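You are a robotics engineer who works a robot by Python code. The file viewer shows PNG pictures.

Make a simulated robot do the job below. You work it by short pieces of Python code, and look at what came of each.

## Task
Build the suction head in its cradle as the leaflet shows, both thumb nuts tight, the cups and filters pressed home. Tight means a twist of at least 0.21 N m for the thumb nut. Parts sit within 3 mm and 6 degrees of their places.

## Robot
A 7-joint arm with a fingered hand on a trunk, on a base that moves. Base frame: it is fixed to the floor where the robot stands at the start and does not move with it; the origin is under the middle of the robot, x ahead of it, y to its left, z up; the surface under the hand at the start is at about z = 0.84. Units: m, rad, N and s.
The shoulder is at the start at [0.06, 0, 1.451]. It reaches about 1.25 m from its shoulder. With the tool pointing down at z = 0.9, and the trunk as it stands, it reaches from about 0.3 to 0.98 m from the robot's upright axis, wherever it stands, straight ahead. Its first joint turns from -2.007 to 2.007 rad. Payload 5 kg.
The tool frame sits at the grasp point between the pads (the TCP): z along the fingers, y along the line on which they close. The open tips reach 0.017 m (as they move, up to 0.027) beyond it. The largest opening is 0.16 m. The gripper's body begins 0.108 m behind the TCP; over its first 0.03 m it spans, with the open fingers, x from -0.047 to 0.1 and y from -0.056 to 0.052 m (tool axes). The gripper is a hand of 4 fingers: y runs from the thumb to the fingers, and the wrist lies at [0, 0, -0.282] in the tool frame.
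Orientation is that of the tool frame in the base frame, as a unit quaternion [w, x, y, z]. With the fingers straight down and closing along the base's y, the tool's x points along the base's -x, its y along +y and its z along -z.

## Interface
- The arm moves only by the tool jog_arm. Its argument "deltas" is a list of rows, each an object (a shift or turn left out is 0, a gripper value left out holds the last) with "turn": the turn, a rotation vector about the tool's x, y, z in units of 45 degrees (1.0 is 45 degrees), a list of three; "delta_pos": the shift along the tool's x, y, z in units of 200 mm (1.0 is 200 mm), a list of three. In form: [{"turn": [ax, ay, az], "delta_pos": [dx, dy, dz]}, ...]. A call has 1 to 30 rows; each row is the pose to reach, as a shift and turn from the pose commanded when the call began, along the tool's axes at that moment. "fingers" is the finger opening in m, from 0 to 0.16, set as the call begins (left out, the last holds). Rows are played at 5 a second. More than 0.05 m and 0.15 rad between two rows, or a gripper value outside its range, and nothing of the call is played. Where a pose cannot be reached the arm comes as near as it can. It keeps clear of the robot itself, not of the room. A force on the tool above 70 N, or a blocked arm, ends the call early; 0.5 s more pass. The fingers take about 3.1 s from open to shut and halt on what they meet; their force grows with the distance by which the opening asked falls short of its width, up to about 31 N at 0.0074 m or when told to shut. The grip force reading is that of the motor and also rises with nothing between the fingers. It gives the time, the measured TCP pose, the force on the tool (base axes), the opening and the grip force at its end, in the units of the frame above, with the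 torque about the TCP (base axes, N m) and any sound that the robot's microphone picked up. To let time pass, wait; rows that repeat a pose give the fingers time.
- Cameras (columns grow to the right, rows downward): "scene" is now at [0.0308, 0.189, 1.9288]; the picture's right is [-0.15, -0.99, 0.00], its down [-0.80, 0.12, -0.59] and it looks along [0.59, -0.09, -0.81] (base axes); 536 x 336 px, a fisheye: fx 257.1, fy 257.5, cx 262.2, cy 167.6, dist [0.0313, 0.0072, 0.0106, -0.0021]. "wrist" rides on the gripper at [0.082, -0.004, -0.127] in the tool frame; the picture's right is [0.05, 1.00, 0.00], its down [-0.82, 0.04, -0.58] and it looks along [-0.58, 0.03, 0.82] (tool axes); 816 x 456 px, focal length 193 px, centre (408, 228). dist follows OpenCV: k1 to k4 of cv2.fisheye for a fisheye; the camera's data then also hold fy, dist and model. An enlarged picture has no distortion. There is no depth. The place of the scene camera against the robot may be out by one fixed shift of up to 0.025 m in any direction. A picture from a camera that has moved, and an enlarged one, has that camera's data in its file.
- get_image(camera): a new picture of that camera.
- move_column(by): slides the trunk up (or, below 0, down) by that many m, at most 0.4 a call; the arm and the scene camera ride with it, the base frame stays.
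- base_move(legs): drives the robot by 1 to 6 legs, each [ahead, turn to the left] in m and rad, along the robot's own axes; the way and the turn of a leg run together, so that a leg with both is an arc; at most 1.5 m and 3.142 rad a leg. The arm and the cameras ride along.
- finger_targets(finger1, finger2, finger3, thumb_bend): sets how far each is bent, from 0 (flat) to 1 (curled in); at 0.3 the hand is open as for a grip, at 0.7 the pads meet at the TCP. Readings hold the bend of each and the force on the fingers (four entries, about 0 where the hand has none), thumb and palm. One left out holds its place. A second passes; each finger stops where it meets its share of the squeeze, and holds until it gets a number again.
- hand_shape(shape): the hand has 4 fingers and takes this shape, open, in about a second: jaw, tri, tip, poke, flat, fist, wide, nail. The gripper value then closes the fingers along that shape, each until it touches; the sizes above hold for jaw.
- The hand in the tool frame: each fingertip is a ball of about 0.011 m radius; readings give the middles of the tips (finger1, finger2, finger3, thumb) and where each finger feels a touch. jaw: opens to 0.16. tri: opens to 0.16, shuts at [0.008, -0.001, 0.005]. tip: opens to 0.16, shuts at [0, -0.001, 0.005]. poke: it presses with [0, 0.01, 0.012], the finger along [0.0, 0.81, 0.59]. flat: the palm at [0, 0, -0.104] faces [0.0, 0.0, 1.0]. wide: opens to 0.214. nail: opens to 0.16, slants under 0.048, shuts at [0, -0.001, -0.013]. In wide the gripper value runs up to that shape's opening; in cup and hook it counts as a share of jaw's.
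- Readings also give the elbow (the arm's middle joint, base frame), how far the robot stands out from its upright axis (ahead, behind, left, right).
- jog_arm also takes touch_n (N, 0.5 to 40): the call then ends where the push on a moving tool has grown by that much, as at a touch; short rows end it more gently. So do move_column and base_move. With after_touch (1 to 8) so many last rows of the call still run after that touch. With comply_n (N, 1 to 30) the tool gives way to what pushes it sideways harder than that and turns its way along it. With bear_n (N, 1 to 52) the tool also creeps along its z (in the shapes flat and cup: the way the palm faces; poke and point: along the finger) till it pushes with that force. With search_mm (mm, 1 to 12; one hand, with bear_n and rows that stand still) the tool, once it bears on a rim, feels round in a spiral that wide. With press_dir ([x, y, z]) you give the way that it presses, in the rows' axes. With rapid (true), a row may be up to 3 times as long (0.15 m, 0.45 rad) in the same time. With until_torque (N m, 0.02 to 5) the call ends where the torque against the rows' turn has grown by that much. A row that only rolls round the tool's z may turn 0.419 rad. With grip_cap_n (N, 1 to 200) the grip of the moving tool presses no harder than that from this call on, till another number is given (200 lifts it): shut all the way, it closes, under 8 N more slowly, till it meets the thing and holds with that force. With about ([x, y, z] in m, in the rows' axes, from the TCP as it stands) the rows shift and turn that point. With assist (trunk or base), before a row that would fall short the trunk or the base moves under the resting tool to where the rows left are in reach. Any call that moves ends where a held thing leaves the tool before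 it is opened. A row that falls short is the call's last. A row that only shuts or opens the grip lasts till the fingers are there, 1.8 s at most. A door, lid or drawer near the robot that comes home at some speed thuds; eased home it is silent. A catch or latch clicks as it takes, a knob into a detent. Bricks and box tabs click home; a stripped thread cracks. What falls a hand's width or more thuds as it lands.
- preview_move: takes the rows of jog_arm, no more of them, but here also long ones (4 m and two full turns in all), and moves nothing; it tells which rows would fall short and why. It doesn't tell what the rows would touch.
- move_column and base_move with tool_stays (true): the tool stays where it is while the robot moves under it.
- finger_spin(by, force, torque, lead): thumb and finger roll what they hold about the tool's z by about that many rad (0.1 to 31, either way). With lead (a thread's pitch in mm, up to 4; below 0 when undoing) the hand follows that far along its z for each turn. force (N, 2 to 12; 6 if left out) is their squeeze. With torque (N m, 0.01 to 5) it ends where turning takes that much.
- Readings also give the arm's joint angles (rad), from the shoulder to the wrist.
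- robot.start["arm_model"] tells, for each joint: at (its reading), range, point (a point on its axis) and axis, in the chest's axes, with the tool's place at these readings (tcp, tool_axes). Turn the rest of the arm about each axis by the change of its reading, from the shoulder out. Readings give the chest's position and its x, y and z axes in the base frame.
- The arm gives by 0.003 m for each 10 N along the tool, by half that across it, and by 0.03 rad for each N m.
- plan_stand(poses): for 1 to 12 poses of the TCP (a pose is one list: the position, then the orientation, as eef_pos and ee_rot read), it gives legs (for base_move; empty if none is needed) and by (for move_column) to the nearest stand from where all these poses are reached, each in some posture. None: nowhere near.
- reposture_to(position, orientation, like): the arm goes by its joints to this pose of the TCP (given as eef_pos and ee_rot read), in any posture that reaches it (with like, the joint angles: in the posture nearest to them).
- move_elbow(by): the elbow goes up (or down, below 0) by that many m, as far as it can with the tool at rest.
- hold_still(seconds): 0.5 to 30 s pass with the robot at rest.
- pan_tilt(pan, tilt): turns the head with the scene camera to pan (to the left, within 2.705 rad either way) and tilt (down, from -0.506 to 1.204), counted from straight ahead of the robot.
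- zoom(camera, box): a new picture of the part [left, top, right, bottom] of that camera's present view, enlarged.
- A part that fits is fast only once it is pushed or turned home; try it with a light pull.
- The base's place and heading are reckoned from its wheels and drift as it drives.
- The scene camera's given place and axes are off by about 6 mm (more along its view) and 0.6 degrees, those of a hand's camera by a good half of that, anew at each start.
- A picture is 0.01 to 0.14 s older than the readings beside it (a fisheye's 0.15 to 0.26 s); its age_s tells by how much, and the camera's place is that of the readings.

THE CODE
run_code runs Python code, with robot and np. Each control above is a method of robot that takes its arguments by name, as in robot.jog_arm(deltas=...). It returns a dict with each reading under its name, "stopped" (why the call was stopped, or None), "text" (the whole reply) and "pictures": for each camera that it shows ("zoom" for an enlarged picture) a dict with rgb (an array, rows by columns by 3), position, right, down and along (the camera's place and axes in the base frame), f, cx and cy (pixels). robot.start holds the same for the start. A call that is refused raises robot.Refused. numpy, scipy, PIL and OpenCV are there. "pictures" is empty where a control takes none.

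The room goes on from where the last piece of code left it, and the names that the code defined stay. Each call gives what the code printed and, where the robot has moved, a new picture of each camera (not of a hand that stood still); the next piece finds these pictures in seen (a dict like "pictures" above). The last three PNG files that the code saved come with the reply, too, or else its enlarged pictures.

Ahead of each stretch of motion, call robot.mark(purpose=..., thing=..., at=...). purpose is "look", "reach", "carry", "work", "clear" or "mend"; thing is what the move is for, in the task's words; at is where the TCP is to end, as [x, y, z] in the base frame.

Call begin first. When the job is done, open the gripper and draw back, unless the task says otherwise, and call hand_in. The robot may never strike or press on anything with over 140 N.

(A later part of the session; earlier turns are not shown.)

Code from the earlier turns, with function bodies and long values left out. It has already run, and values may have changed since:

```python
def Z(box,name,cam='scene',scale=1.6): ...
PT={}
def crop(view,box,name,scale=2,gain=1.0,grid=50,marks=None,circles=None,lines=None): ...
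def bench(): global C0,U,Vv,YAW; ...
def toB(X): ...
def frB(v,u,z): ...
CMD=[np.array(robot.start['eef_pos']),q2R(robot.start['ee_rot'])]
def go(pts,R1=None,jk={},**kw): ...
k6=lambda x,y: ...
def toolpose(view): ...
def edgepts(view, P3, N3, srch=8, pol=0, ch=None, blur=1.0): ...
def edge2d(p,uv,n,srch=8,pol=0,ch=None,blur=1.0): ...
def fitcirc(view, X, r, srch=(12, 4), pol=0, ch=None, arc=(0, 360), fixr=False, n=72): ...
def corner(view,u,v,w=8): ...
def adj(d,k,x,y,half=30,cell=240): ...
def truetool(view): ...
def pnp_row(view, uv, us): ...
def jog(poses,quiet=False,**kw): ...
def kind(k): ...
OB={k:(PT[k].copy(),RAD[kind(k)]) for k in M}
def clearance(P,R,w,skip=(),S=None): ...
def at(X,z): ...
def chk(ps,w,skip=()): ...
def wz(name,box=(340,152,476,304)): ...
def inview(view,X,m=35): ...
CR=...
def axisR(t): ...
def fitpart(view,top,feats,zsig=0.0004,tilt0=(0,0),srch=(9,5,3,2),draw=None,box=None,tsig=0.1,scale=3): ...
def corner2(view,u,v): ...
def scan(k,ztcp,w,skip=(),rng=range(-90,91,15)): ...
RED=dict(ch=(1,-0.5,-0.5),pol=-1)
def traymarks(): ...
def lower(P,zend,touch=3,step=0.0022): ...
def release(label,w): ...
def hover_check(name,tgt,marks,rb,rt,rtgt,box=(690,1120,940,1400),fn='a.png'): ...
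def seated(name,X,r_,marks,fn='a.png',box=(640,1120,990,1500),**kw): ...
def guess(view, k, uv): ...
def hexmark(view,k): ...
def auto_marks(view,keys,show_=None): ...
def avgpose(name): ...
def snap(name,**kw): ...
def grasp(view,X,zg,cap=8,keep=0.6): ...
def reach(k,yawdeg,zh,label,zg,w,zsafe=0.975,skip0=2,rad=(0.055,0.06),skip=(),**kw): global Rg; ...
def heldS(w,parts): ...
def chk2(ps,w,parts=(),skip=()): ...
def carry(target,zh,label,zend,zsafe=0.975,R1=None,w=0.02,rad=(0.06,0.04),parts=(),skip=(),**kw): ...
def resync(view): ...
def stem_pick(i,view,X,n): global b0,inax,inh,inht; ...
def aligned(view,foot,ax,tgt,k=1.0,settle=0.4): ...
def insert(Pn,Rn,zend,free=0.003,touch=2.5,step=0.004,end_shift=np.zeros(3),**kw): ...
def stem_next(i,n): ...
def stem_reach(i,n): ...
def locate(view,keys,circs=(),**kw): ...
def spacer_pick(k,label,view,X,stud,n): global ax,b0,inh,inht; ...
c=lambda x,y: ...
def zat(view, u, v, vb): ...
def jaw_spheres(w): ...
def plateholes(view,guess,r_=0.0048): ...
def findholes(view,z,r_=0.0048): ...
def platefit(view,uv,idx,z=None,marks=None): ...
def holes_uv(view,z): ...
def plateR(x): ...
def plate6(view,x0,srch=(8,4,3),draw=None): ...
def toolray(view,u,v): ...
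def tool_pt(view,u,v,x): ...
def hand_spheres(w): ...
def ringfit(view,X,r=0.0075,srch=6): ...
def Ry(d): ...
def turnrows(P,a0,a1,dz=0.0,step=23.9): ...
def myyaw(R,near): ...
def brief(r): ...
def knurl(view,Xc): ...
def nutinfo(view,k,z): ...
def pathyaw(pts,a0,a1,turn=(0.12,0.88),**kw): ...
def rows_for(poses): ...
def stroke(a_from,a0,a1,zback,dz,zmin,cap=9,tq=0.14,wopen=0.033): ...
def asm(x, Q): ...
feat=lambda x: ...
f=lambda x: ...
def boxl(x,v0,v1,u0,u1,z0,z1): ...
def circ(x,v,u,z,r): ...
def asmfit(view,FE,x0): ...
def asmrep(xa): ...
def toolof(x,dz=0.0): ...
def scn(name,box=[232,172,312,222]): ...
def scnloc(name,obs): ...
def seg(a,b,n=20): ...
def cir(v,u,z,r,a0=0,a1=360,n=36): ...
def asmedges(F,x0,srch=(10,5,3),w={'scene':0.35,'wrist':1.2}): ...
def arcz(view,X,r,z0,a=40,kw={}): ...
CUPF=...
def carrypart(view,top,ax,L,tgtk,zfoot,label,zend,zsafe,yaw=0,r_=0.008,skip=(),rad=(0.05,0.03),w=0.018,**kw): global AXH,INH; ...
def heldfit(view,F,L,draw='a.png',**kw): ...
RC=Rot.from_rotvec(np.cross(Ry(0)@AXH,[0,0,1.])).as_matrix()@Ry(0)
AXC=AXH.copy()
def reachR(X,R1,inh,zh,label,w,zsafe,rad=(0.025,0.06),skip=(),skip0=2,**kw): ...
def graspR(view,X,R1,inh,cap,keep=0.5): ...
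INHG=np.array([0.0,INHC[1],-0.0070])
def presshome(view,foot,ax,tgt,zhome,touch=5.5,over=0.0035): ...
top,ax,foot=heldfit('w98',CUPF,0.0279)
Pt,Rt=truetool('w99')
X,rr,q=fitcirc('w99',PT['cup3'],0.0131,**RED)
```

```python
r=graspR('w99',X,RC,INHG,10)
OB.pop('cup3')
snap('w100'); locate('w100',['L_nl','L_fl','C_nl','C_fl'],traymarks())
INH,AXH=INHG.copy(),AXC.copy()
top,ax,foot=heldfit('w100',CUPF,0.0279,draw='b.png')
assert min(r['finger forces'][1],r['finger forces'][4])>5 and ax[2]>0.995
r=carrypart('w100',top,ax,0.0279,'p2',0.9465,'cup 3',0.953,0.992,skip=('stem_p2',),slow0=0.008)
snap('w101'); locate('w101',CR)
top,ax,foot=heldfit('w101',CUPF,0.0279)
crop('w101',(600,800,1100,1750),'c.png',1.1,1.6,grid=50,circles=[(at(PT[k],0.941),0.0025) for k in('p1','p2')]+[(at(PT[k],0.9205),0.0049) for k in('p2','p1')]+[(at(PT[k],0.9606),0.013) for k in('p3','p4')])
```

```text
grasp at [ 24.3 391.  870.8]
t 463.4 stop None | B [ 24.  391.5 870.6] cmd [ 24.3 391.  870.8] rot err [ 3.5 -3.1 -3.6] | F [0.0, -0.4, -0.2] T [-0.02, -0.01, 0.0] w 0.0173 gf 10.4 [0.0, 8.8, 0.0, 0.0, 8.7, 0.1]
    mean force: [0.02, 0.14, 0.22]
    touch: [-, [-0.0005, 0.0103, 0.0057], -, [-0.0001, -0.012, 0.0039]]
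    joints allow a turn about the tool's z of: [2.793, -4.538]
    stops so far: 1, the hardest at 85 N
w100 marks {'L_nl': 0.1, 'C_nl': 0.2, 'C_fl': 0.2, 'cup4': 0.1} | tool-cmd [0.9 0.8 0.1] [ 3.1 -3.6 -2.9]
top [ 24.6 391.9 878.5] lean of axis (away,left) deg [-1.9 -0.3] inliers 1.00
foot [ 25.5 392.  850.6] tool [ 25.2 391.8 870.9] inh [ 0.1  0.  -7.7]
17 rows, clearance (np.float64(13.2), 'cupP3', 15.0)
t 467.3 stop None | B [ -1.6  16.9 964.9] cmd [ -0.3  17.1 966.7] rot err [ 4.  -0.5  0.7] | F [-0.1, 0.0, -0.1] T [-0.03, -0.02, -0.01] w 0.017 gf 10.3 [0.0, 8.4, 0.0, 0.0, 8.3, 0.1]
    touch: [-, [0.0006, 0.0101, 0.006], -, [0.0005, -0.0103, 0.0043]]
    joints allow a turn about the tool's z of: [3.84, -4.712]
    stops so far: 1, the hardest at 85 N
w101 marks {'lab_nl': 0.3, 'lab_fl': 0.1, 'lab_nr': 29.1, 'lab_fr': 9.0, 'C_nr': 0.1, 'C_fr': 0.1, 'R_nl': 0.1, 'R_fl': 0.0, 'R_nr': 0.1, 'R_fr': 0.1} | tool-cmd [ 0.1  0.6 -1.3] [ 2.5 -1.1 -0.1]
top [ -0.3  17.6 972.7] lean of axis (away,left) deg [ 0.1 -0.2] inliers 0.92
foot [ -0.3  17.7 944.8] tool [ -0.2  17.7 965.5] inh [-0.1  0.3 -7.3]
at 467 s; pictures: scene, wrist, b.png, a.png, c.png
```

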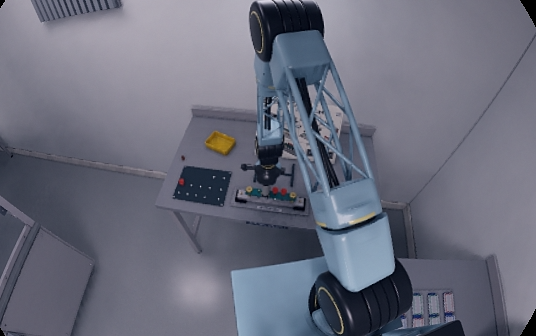

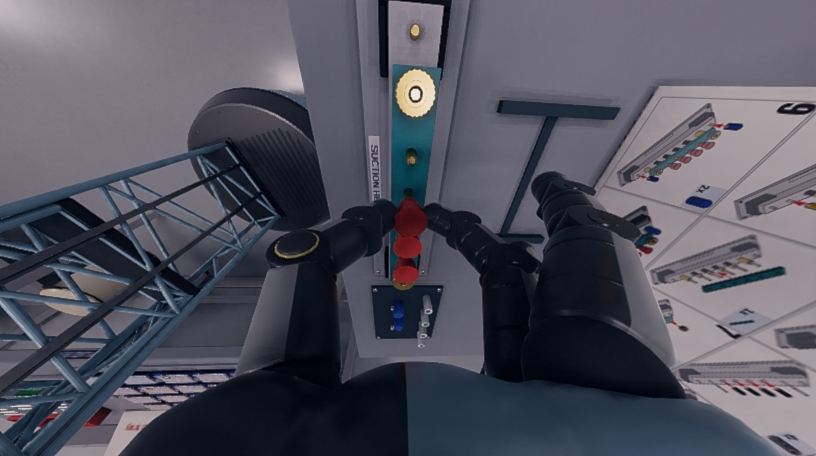

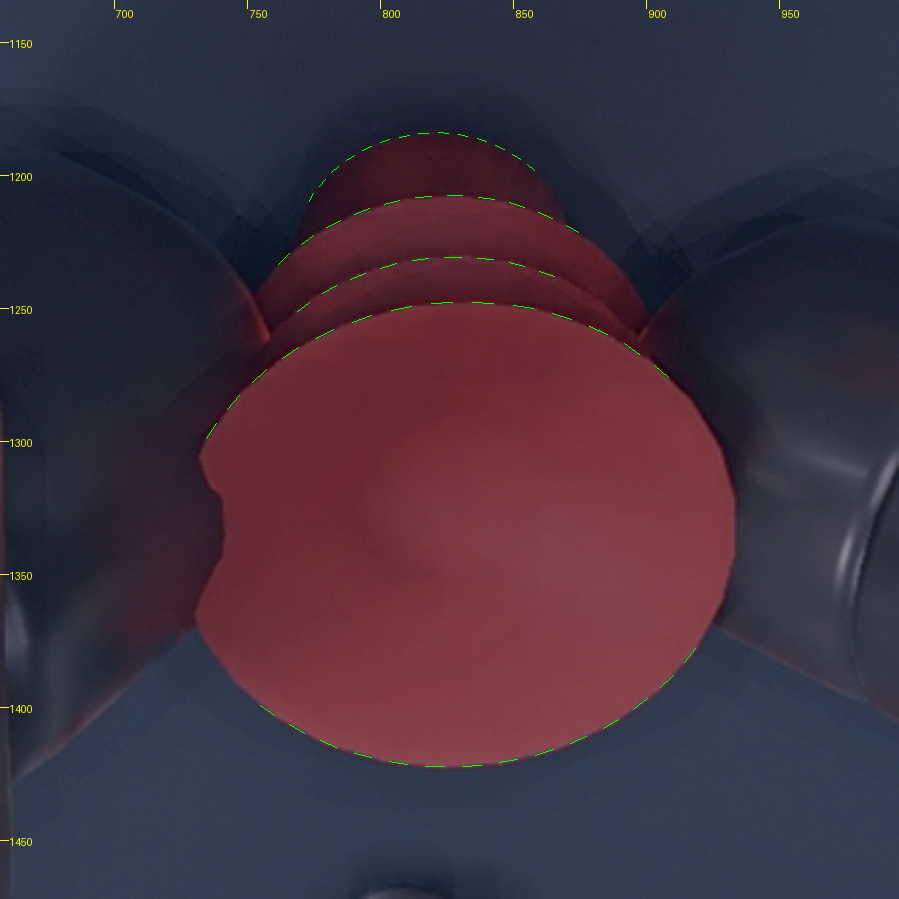

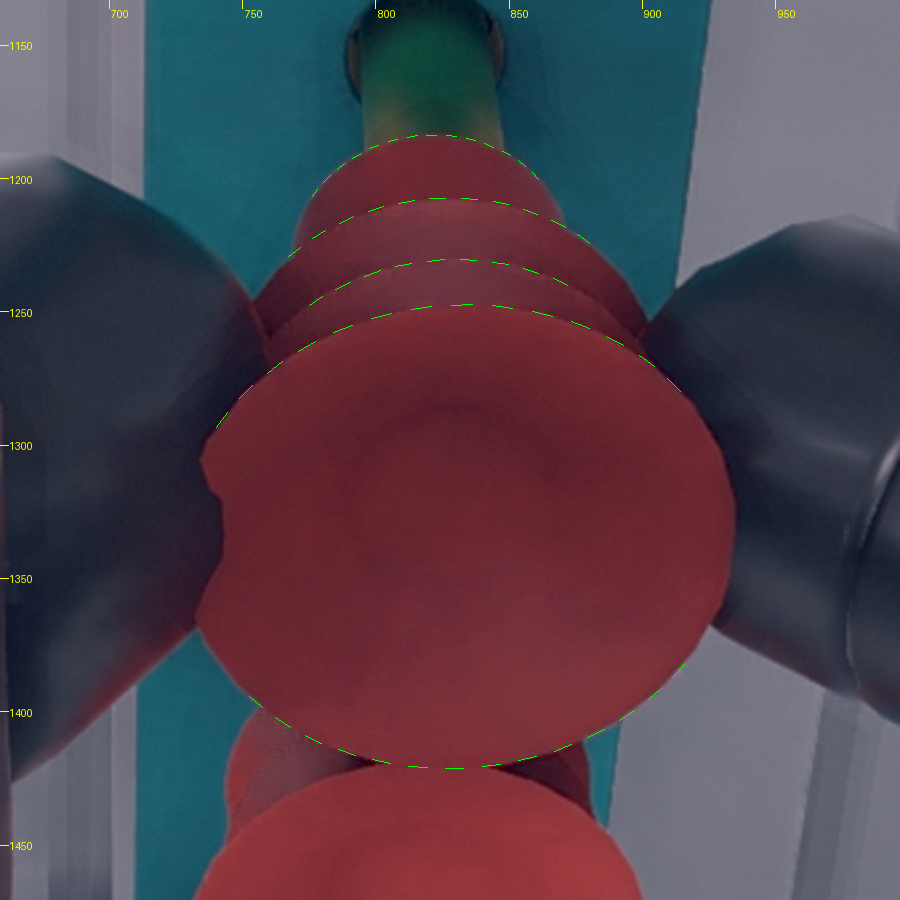

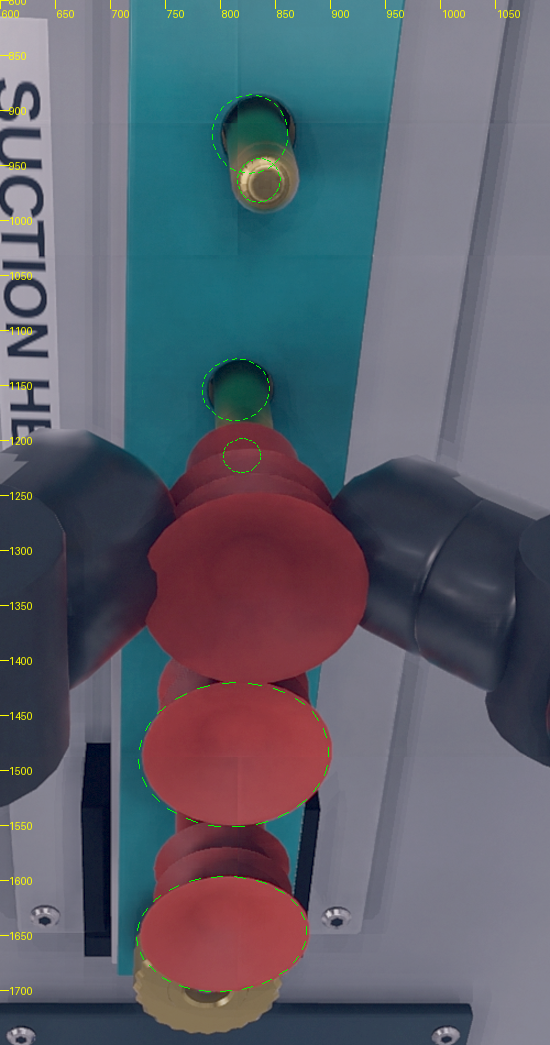

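```python
r=presshome('w101',foot,ax,PT['p2']+Vv*0.0006,0.9325)
snap('w102'); locate('w102',CR)
top,ax,foot=heldfit('w102',CUPF,0.0279)
```

```text
[  0.3  17.6 966.7]
t 470.0 stop stopped in row 10: the force on the tool changed by as much as was asked; the commanded pose now lies on the row's line, as far along as the tool got | B [ -0.6  17.8 952.5] cmd [  0.3  17.6 952.5] rot err [ 8.3 -2.7  0.7] | F [-0.2, -0.4, 2.2] T [0.01, -0.03, -0.01] w 0.0177 gf 10.1 [0.1, 9.5, 0.0, 0.0, 9.5, 0.1]
    touch: [-, [-0.0001, 0.0112, 0.0064], -, [-0.0006, -0.0108, 0.0042]]
    joints allow a turn about the tool's z of: [3.84, -4.712]
    heard: snap
    stops so far: 1, the hardest at 85 N
    stopped in row 10: the force on the tool changed by as much as was asked; the commanded pose now lies on the row's line, as far along as the tool got
w102 marks {'lab_nl': 0.1, 'lab_fl': 0.1, 'lab_nr': 11.6, 'lab_fr': 16.4, 'C_nr': 0.1, 'C_fr': 0.1, 'R_nl': 0.2, 'R_fl': 0.1, 'R_nr': 0.1, 'R_fr': 0.1} | tool-cmd [0.2 1.  0.3] [ 6.6 -2.1 -0.3]
top [  0.6  18.6 960.6] lean of axis (away,left) deg [ 0.2 -0.1] inliers 0.99
foot [  0.4  18.6 932.7] tool [  0.4  18.6 952.8] inh [-0.1  0.5 -7.8]
at 470 s; pictures: scene, wrist, a.png
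```

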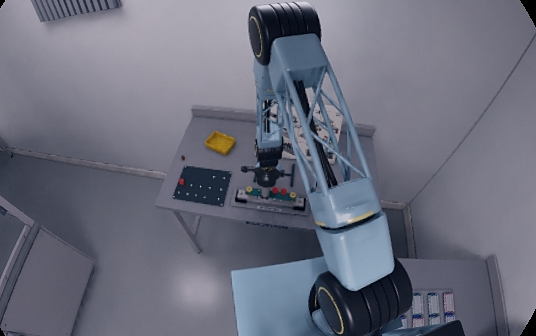

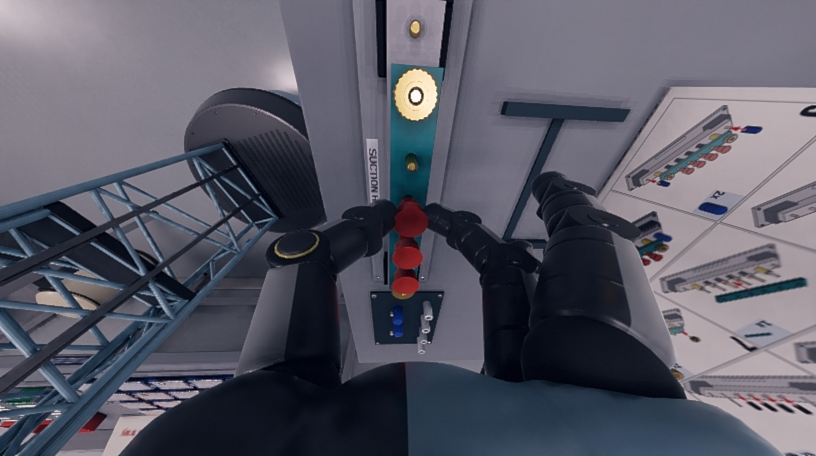

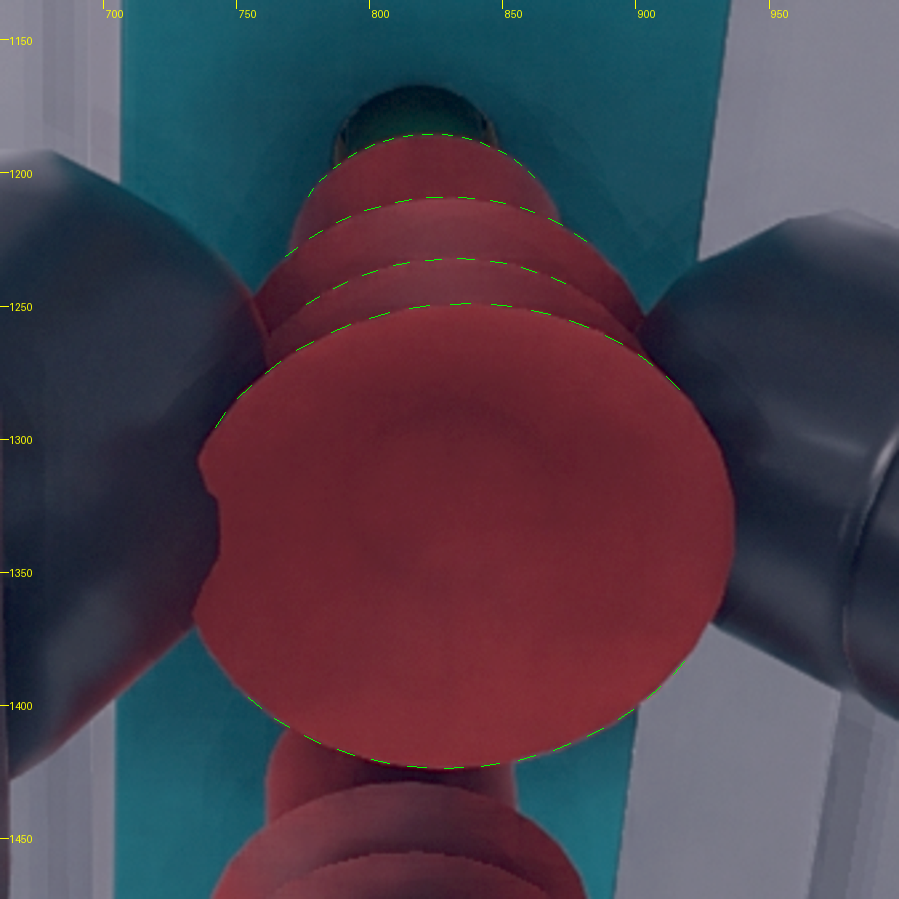

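```python
OB['cupP2']=(at(PT['p2'],0.9606),0.0132)
print(clearance(PT['cup4']-RC@INHG,RC,0.04,('cup4',)))
release('cup 3',0.038)
r=reachR(PT['cup4'],RC,INHG,0.903,'cup 4',0.038,0.995,rad=(0.022,0.07))
snap('w103'); locate('w103',CR,traymarks()); Pt,Rt=truetool('w103'); print(toB(Pt), toB(CMD[0]))
X,rr,q=fitcirc('w103',PT['cup4'],0.0131,**RED); print(toB(X),rr,q)
crop('w103',(620,950,1020,1350),'a.png',1.5,1.6,grid=50,circles=[(X,0.0131)])
```

```text
(np.float64(5.5), 'peg4')
17 rows, clearance (np.float64(15.1), 'cup4', 14)
t 475.8 stop None | B [ 25.1 439.5 904.2] cmd [ 24.6 438.9 903. ] rot err [ 0.7 -2.6 -3.7] | F [-0.1, -0.1, -0.2] T [-0.01, -0.02, -0.02] w 0.0379 gf 0.0 [0.0, 0.0, 0.0, 0.1, 0.0, 0.0]
    joints allow a turn about the tool's z of: [2.618, -4.538]
    stops so far: 1, the hardest at 85 N
w103 marks {'lab_fl': 6.5, 'C_nl': 0.3, 'C_fl': 0.2, 'L_nr': 0.2, 'L_fr': 0.1, 'L_nl': 0.3, 'L_fl': 0.6, 'cup4': 0.4} | tool-cmd [0.8 1.9 1.6] [ 0.5 -2.4 -3.2]
[ 25.4 440.8 904.6] [ 24.6 438.9 903. ]
[ 26.  440.1 877.7] 0.012998258117370676 0.9666666666666667
at 476 s; pictures: scene, wrist, a.png
```

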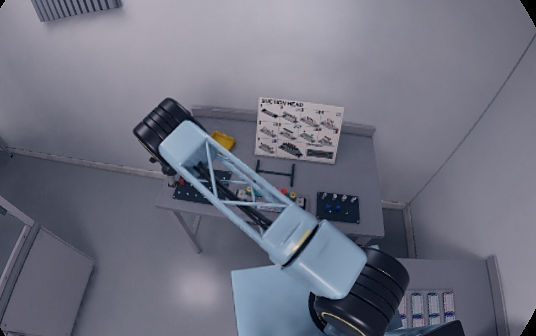

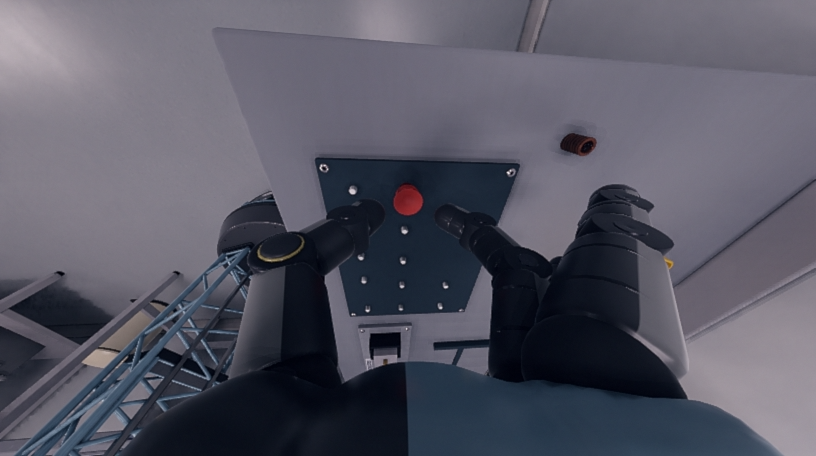

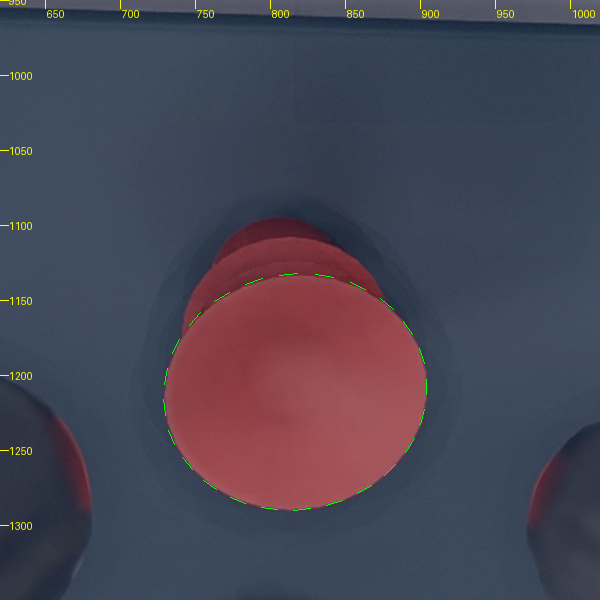

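```python
r=graspR('w103',X,RC,INHG,10)
OB.pop('cup4')
snap('w104'); locate('w104',['L_nl','L_fl','C_nl','C_fl','L_nr','L_fr'])
INH,AXH=INHG.copy(),AXC.copy()
top,ax,foot=heldfit('w104',CUPF,0.0279,draw='b.png')
assert min(r['finger forces'][1],r['finger forces'][4])>5 and ax[2]>0.995
r=carrypart('w104',top,ax,0.0279,'p1',0.9465,'cup 4',0.953,0.992,skip=('stem_p1',),slow0=0.008)
snap('w105'); locate('w105',CR)
top,ax,foot=heldfit('w105',CUPF,0.0279)
crop('w105',(600,600,1100,1850),'c.png',0.9,1.6,grid=50,circles=[(at(PT[k],0.941),0.0025) for k in('p1',)]+[(at(PT[k],0.9205),0.0049) for k in('p1',)]+[(at(PT[k],0.9606),0.013) for k in('p2','p3','p4')]+[(PT['nipL'],0.003),(at(PT['studL'],0.9366),0.0075)])
```

```text
grasp at [ 24.4 438.5 869.8]
t 478.7 stop None | B [ 25.4 438.7 870.6] cmd [ 24.4 438.5 869.8] rot err [ 0.7 -2.6 -3.7] | F [-0.3, 0.0, -0.6] T [0.02, -0.02, 0.03] w 0.0174 gf 10.6 [0.0, 8.2, 0.0, 0.0, 7.9, 0.0]
    mean force: [0.05, -0.06, 0.05]
    touch: [-, [0.0, 0.0096, 0.0068], -, [0.0004, -0.012, 0.0037]]
    joints allow a turn about the tool's z of: [2.618, -4.538]
    stops so far: 1, the hardest at 85 N
w104 marks {'L_nl': 0.4, 'L_fl': 0.4, 'C_nl': 0.3, 'C_fl': 0.1, 'L_nr': 0.2, 'L_fr': 0.2} | tool-cmd [0.7 1.  0.6] [ 0.4 -2.3 -3.4]
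top [ 23.7 440.1 878.4] lean of axis (away,left) deg [-3.3 -0.1] inliers 1.00
foot [ 25.3 440.2 850.6] tool [ 25.1 439.5 870.4] inh [ 0.5 -0.8 -8.1]
18 rows, clearance (np.float64(12.5), 'cupP2', 16.0)
t 482.7 stop None | B [  0.8  53.6 965.8] cmd [  0.4  52.7 966.3] rot err [ 2.8 -1.4 -2.2] | F [0.0, 0.0, 1.0] T [-0.01, 0.02, 0.0] w 0.0172 gf 9.9 [0.1, 8.0, 0.0, 0.0, 8.1, 0.1]
    touch: [-, [-0.0003, 0.0108, 0.0056], -, [0.0002, -0.0108, 0.0038]]
    joints allow a turn about the tool's z of: [3.665, -4.712]
    stops so far: 1, the hardest at 85 N
w105 marks {'lab_nl': 0.1, 'lab_fl': 0.5, 'lab_nr': 34.5, 'lab_fr': 15.1, 'C_nr': 0.2, 'C_fr': 0.1, 'C_nl': 0.2, 'C_fl': 0.4, 'R_nl': 0.1, 'R_fl': 0.2, 'R_nr': 0.2, 'R_fr': 0.1} | tool-cmd [0.4 1.  0.1] [ 2.  -1.1  0.4]
top [  0.   54.  974.2] lean of axis (away,left) deg [ 0.6 -0.2] inliers 0.87
foot [ -0.3  54.1 946.3] tool [  0.8  53.6 966.5] inh [ 0.4 -0.6 -7.7]
at 483 s; pictures: scene, wrist, b.png, a.png, c.png
```

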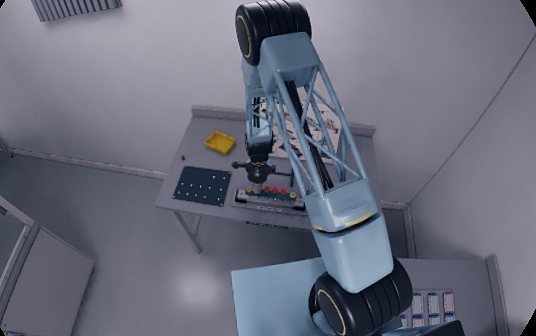

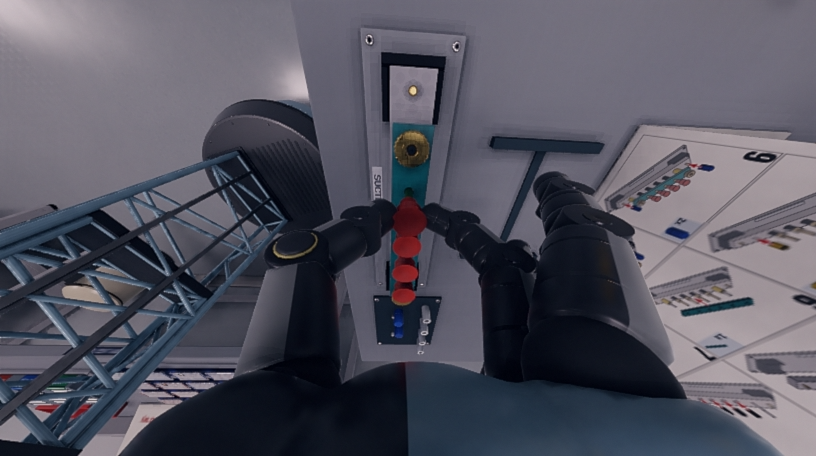

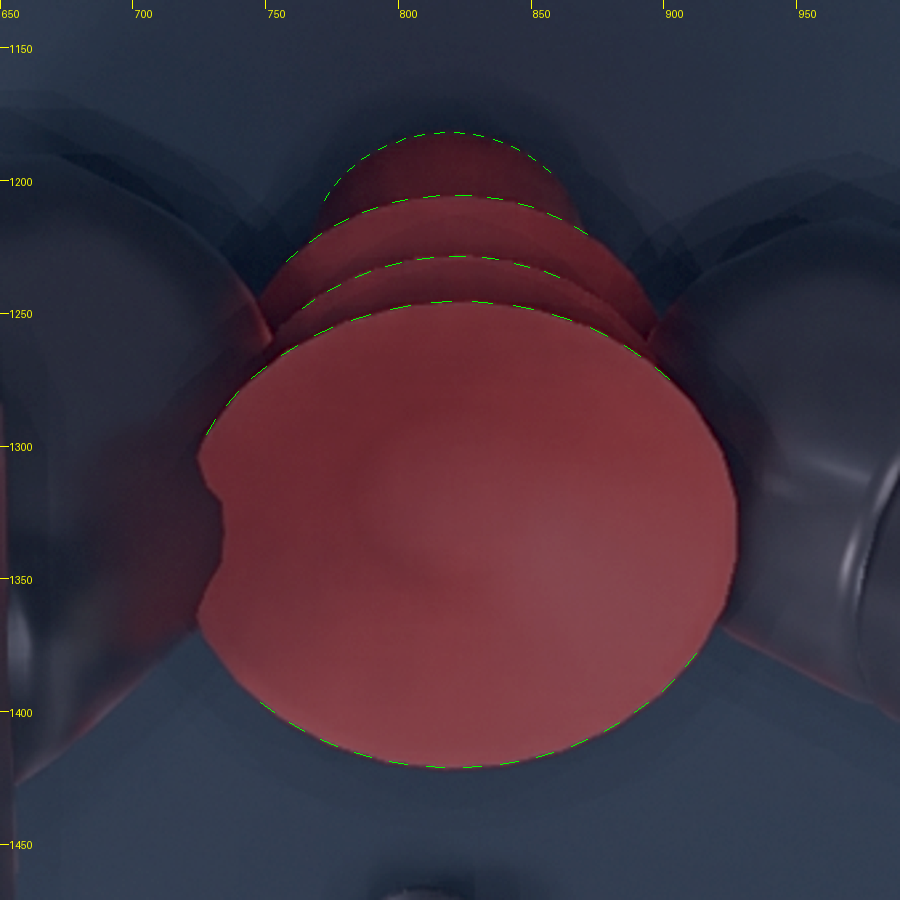

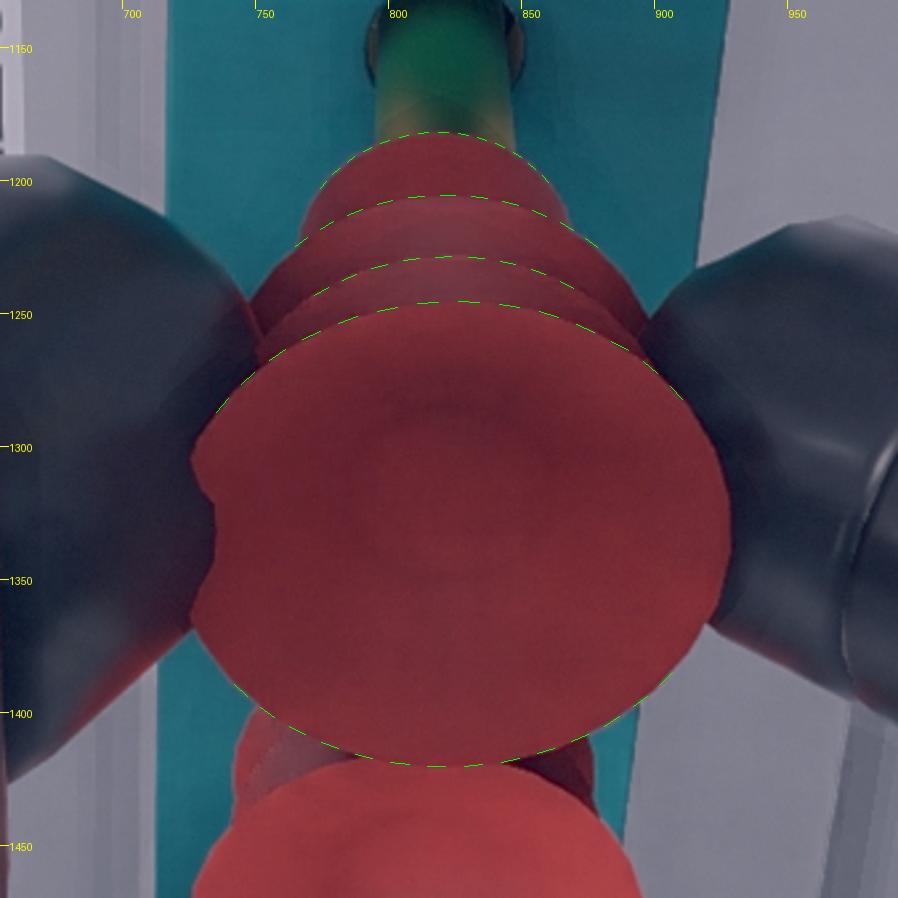

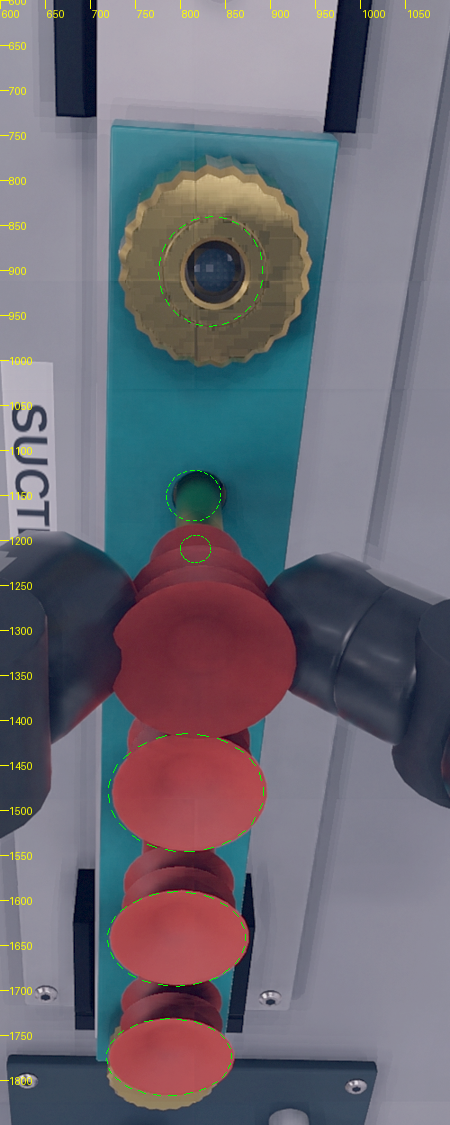

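```python
r=presshome('w105',foot,ax,PT['p1']+Vv*0.0007,0.9325)
snap('w106'); locate('w106',CR)
top,ax,foot=heldfit('w106',CUPF,0.0279)
Xc,rr,q=fitcirc('w106',PT['nipL'],0.0023,srch=(8,3,2),pol=-1); print(toB(Xc),rr,q)
Z([312,188,368,228],'c.png',scale=2)
crop('w91',(640,1560,960,1900),'b.png',3,1.6,grid=50,circles=[(at(PT[k],0.880),0.01) for k in('f1','f2')])
```

```text
[  1.   52.9 966.3]
t 485.6 stop stopped in row 11: the force on the tool changed by as much as was asked; the commanded pose now lies on the row's line, as far along as the tool got | B [  1.1  53.2 952.9] cmd [  1.   52.9 952.9] rot err [ 6.6 -3.9 -0.5] | F [-0.6, 0.4, 1.1] T [-0.02, -0.06, 0.01] w 0.0178 gf 9.5 [0.1, 9.2, 0.1, 0.0, 9.3, 0.0]
    touch: [-, [0.0006, 0.0097, 0.0061], -, [-0.0003, -0.0107, 0.0041]]
    joints allow a turn about the tool's z of: [3.665, -4.712]
    heard: snap
    stops so far: 1, the hardest at 85 N
    stopped in row 11: the force on the tool changed by as much as was asked; the commanded pose now lies on the row's line, as far along as the tool got
w106 marks {'lab_nl': 0.3, 'lab_fl': 0.5, 'lab_nr': 6.3, 'lab_fr': 28.1, 'C_nr': 0.1, 'C_fr': 0.1, 'C_nl': 0.2, 'C_fl': 0.3, 'R_nl': 0.2, 'R_fl': 0.1, 'R_nr': 0.1, 'R_fr': 0.2} | tool-cmd [ 0.6  1.1 -0.7] [ 5.8 -2.7  0.2]
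top [  0.8  54.5 960.4] lean of axis (away,left) deg [ 0.3 -0.2] inliers 0.99
foot [  0.7  54.6 932.5] tool [  1.5  54.1 952.2] inh [ 0.5 -0.4 -8.3]
[  0.  134.6 895.2] 0.0027552717467350953 0.8888888888888888
at 486 s; pictures: scene, wrist, a.png, c.png, b.png
```

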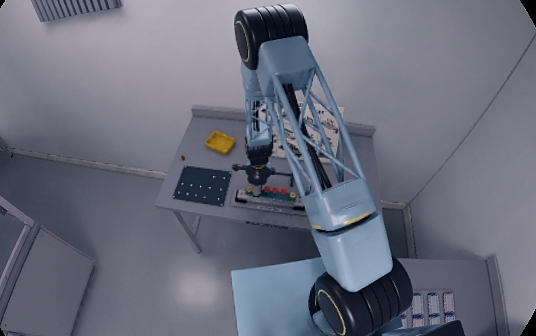

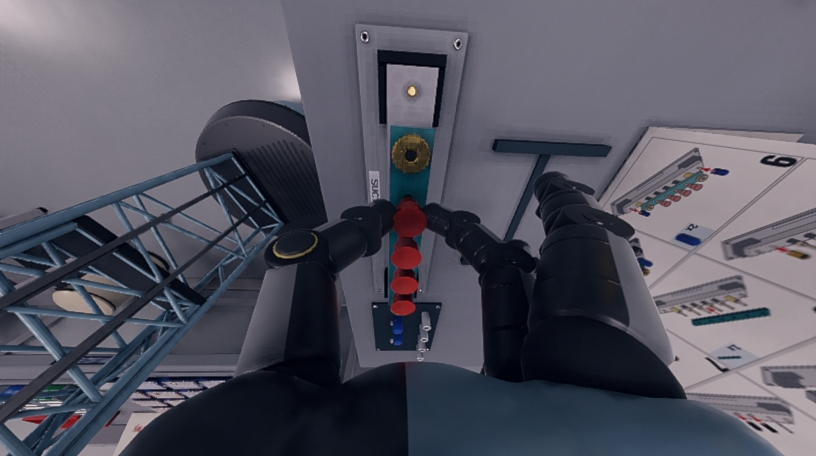

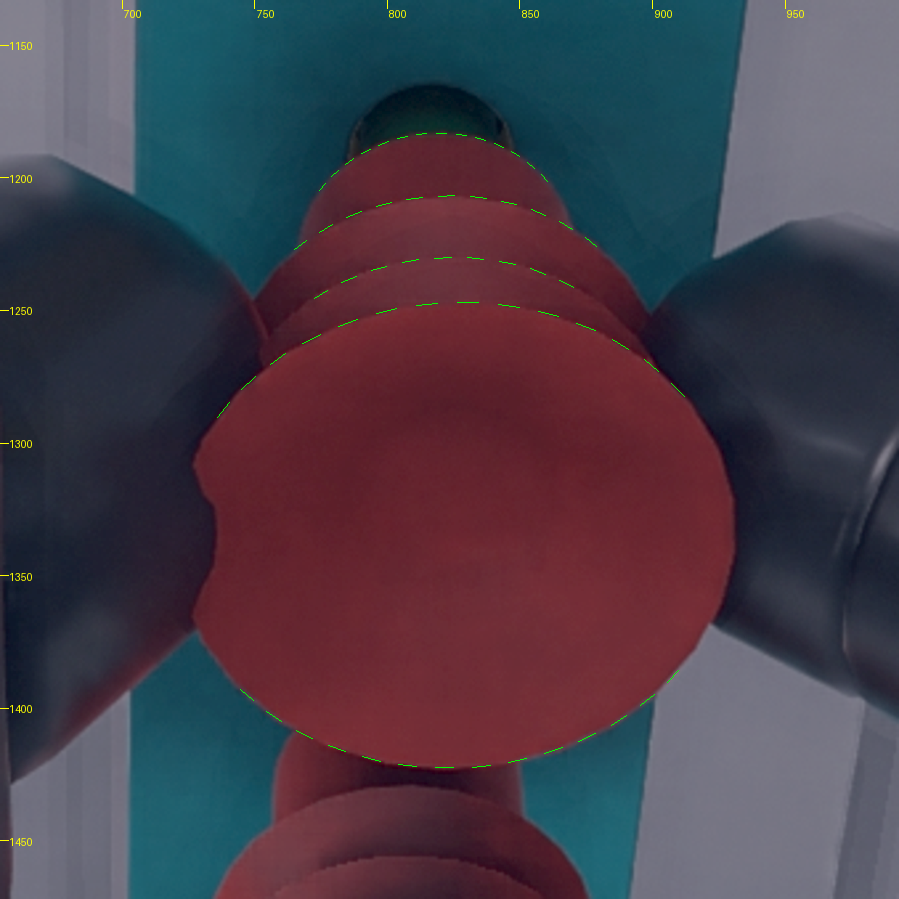

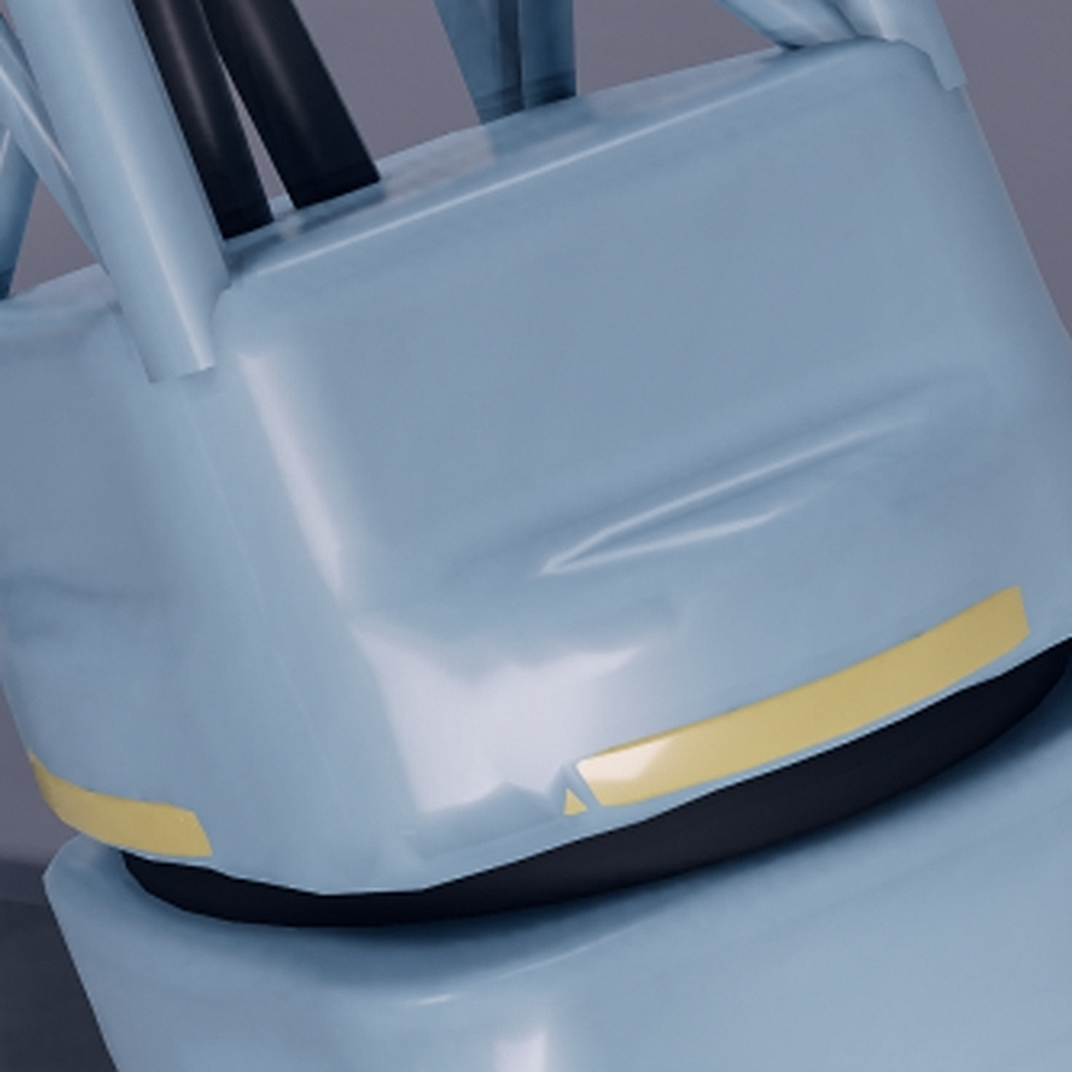

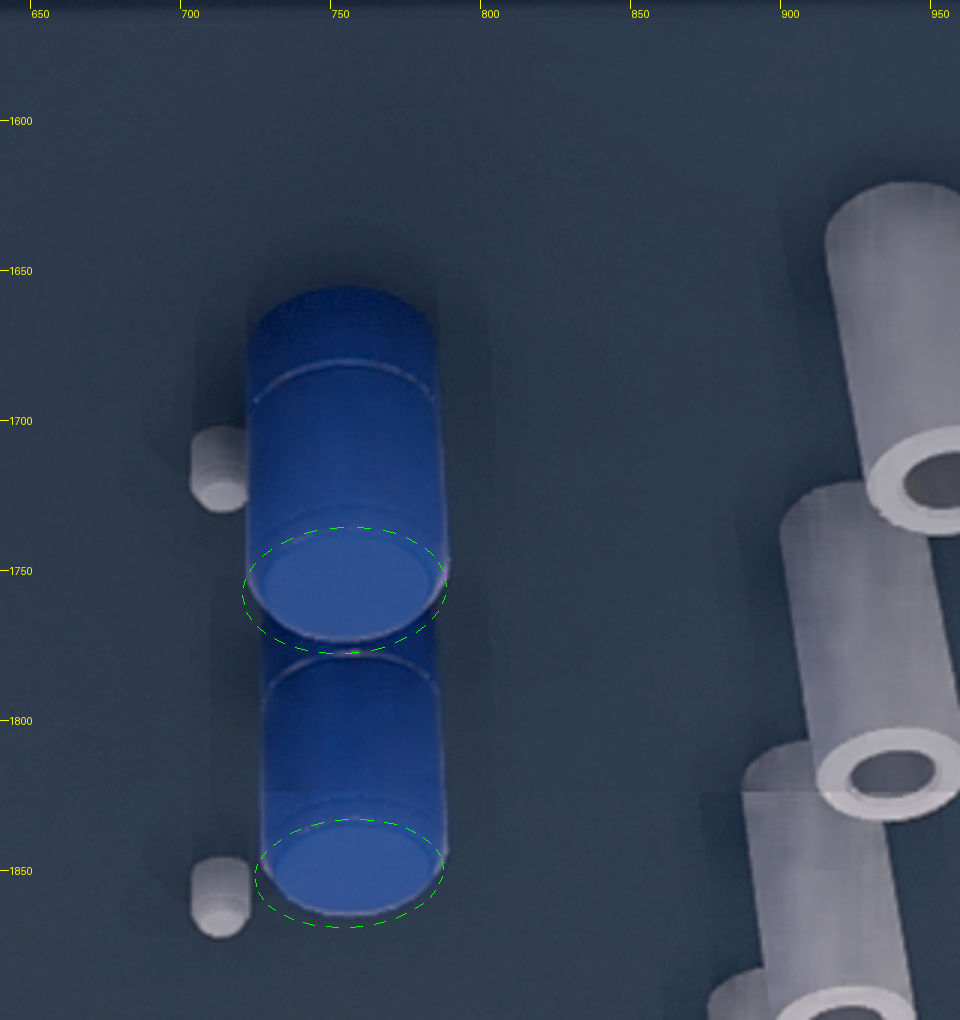

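```python
OB['cupP1']=(at(PT['p1'],0.9606),0.0132)
PT['nipL']=frB(0.0,134.5,895.2)
scan('f1',0.874,0.032,rng=range(-45,46,15)); scan('f2',0.874,0.032,rng=range(-45,46,15))
scan('nipR',0.9095,0.032,rng=range(-45,46,15)); scan('nipL',0.9095,0.032,rng=range(-45,46,15))
print(toB(PT['nipR']),toB(PT['f1']),toB(PT['f2']))
```

```text
f1 [(-45, '-0.4', 'hold3'), (-30, '-0.4', 'hold3'), (-15, '6.4', 'hold2'), (0, '3.5', 'hold1'), (15, '-0.7', 'hold1'), (30, '2.7', 'hold1'), (45, '4.1', 'peg8')]
f2 [(-45, '-0.4', 'hold4'), (-30, '0.8', 'hold4'), (-15, '5.2', 'hold3'), (0, '3.0', 'hold2'), (15, '-1.5', 'hold2'), (30, '1.4', 'hold2'), (45, '10.3', 'hold2')]
nipR [(-45, '-8.9', 'plate'), (-30, '-1.9', 'plate'), (-15, '4.9', 'plate'), (0, '9.3', 'bar'), (15, '5.4', 'plate'), (30, '-1.4', 'plate'), (45, '-8.5', 'plate')]
nipL [(-45, '-8.3', 'plate'), (-30, '-1.1', 'plate'), (-15, '5.5', 'plate'), (0, '9.3', 'bar'), (15, '4.5', 'plate'), (30, '-2.3', 'plate'), (45, '-9.5', 'plate')]
[  -0.6 -133.6  895.2] [  -3.1 -264.6  879.9] [  -1.4 -313.1  880.4]
at 486 s; pictures: none, as the robot has not moved
```

```python
release('cup 4',0.038)
INHF=np.array([0.0001,-0.0002,-0.0055]); RF=Ry(-11)
r=reachR(PT['f1'],RF,INHF,0.906,'filter 1',0.031,0.998,rad=(0.022,0.07))
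snap('w107'); locate('w107',CR); Pt,Rt=truetool('w107'); print(toB(Pt), toB(CMD[0]))
BLU=dict(ch=(-0.5,-0.5,1),pol=-1)
crop('w107',(600,950,1050,1550),'a.png',1.8,1.8,grid=50,circles=[(at(PT[k],0.8797),0.0085) for k in('f1','f2')]+[(at(PT[k],0.8497),0.01) for k in('f1','f2')])
```

```text
14 rows, clearance (np.float64(14.6), 'f1', 11)
t 490.6 stop None | B [  -2.9 -264.9  904.1] cmd [  -3.3 -265.8  906. ] rot err [0.  0.  3.9] | F [-0.9, -0.1, 0.6] T [-0.01, 0.01, -0.02] w 0.0318 gf 0.1 [0.0, 0.0, 0.0, 0.0, 0.0, 0.1]
    joints allow a turn about the tool's z of: [4.538, -4.712]
    stops so far: 1, the hardest at 85 N
w107 marks {'C_nr': 0.3, 'C_fr': 0.2, 'R_nl': 0.2, 'R_fl': 0.2, 'R_nr': 0.2, 'R_fr': 0.3} | tool-cmd [-0.4  1.2 -2.3] [1.6 0.5 2.8]
[  -3.7 -264.7  903.7] [  -3.3 -265.8  906. ]
at 491 s; pictures: scene, wrist, a.png
```

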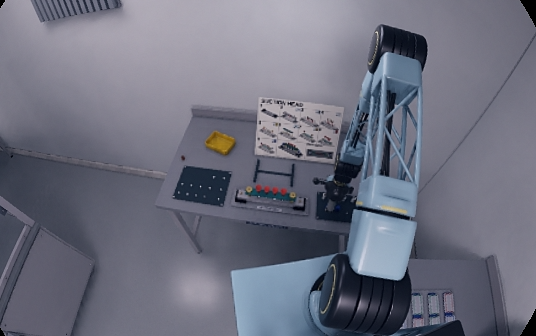

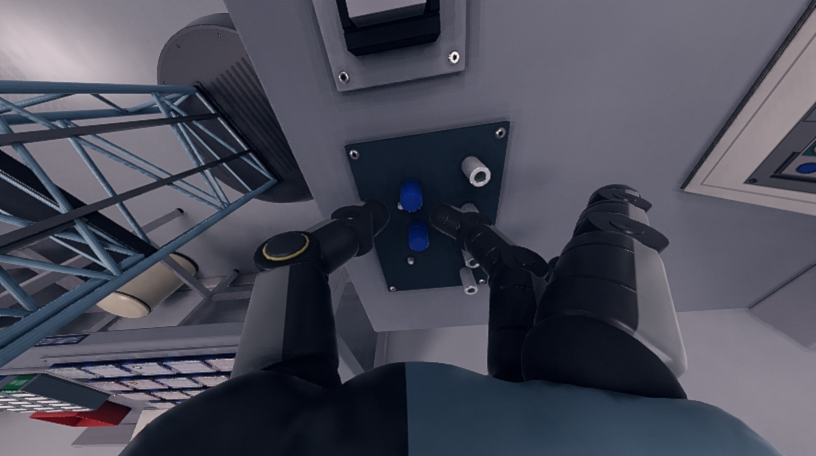

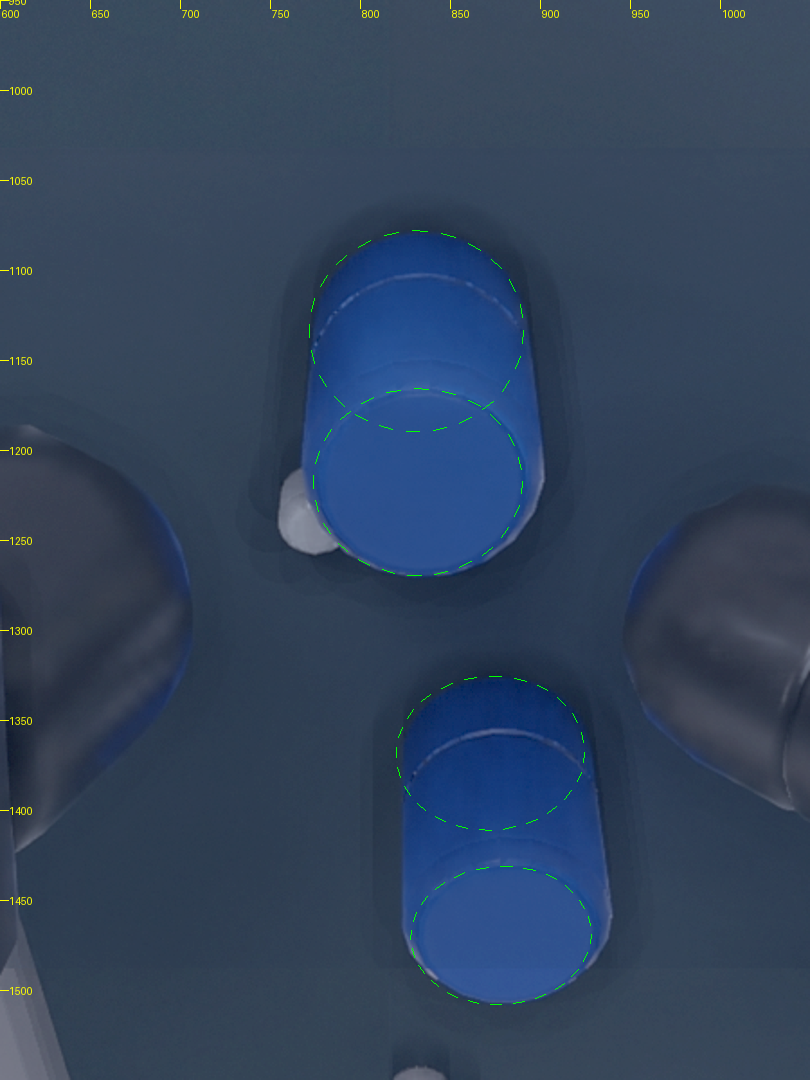

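```python
BLU=dict(ch=(-0.5,-0.5,1),pol=-1)
FILF=[('c',0.030,0.010,-70,70,BLU),('s',0.004,0.028,0.010,1,BLU),('s',0.004,0.028,0.010,-1,BLU),('c',0.0,0.0083,150,210,{})]
top,ax=fitpart('w107',at(PT['f1'],0.8797),FILF,draw='a.png',zsig=0.0002,tsig=0.002)
X=top.copy()
print(arcz('w107',X,0.010,0.8597,60),arcz('w107',X,0.010,0.8497,70))
top2,ax2=fitpart('w107',at(PT['f2'],0.8797),FILF,draw='b.png',zsig=0.0002,tsig=0.002)
```

```text
top [  -2.7 -265.   879.7] lean of axis (away,left) deg [ 0.  -0.2] inliers 1.00
[859.24  10.19] [849.06   9.88]
top [  -0.8 -313.1  879.7] lean of axis (away,left) deg [0.1 0.8] inliers 1.00
at 491 s; pictures: a.png, b.png
```

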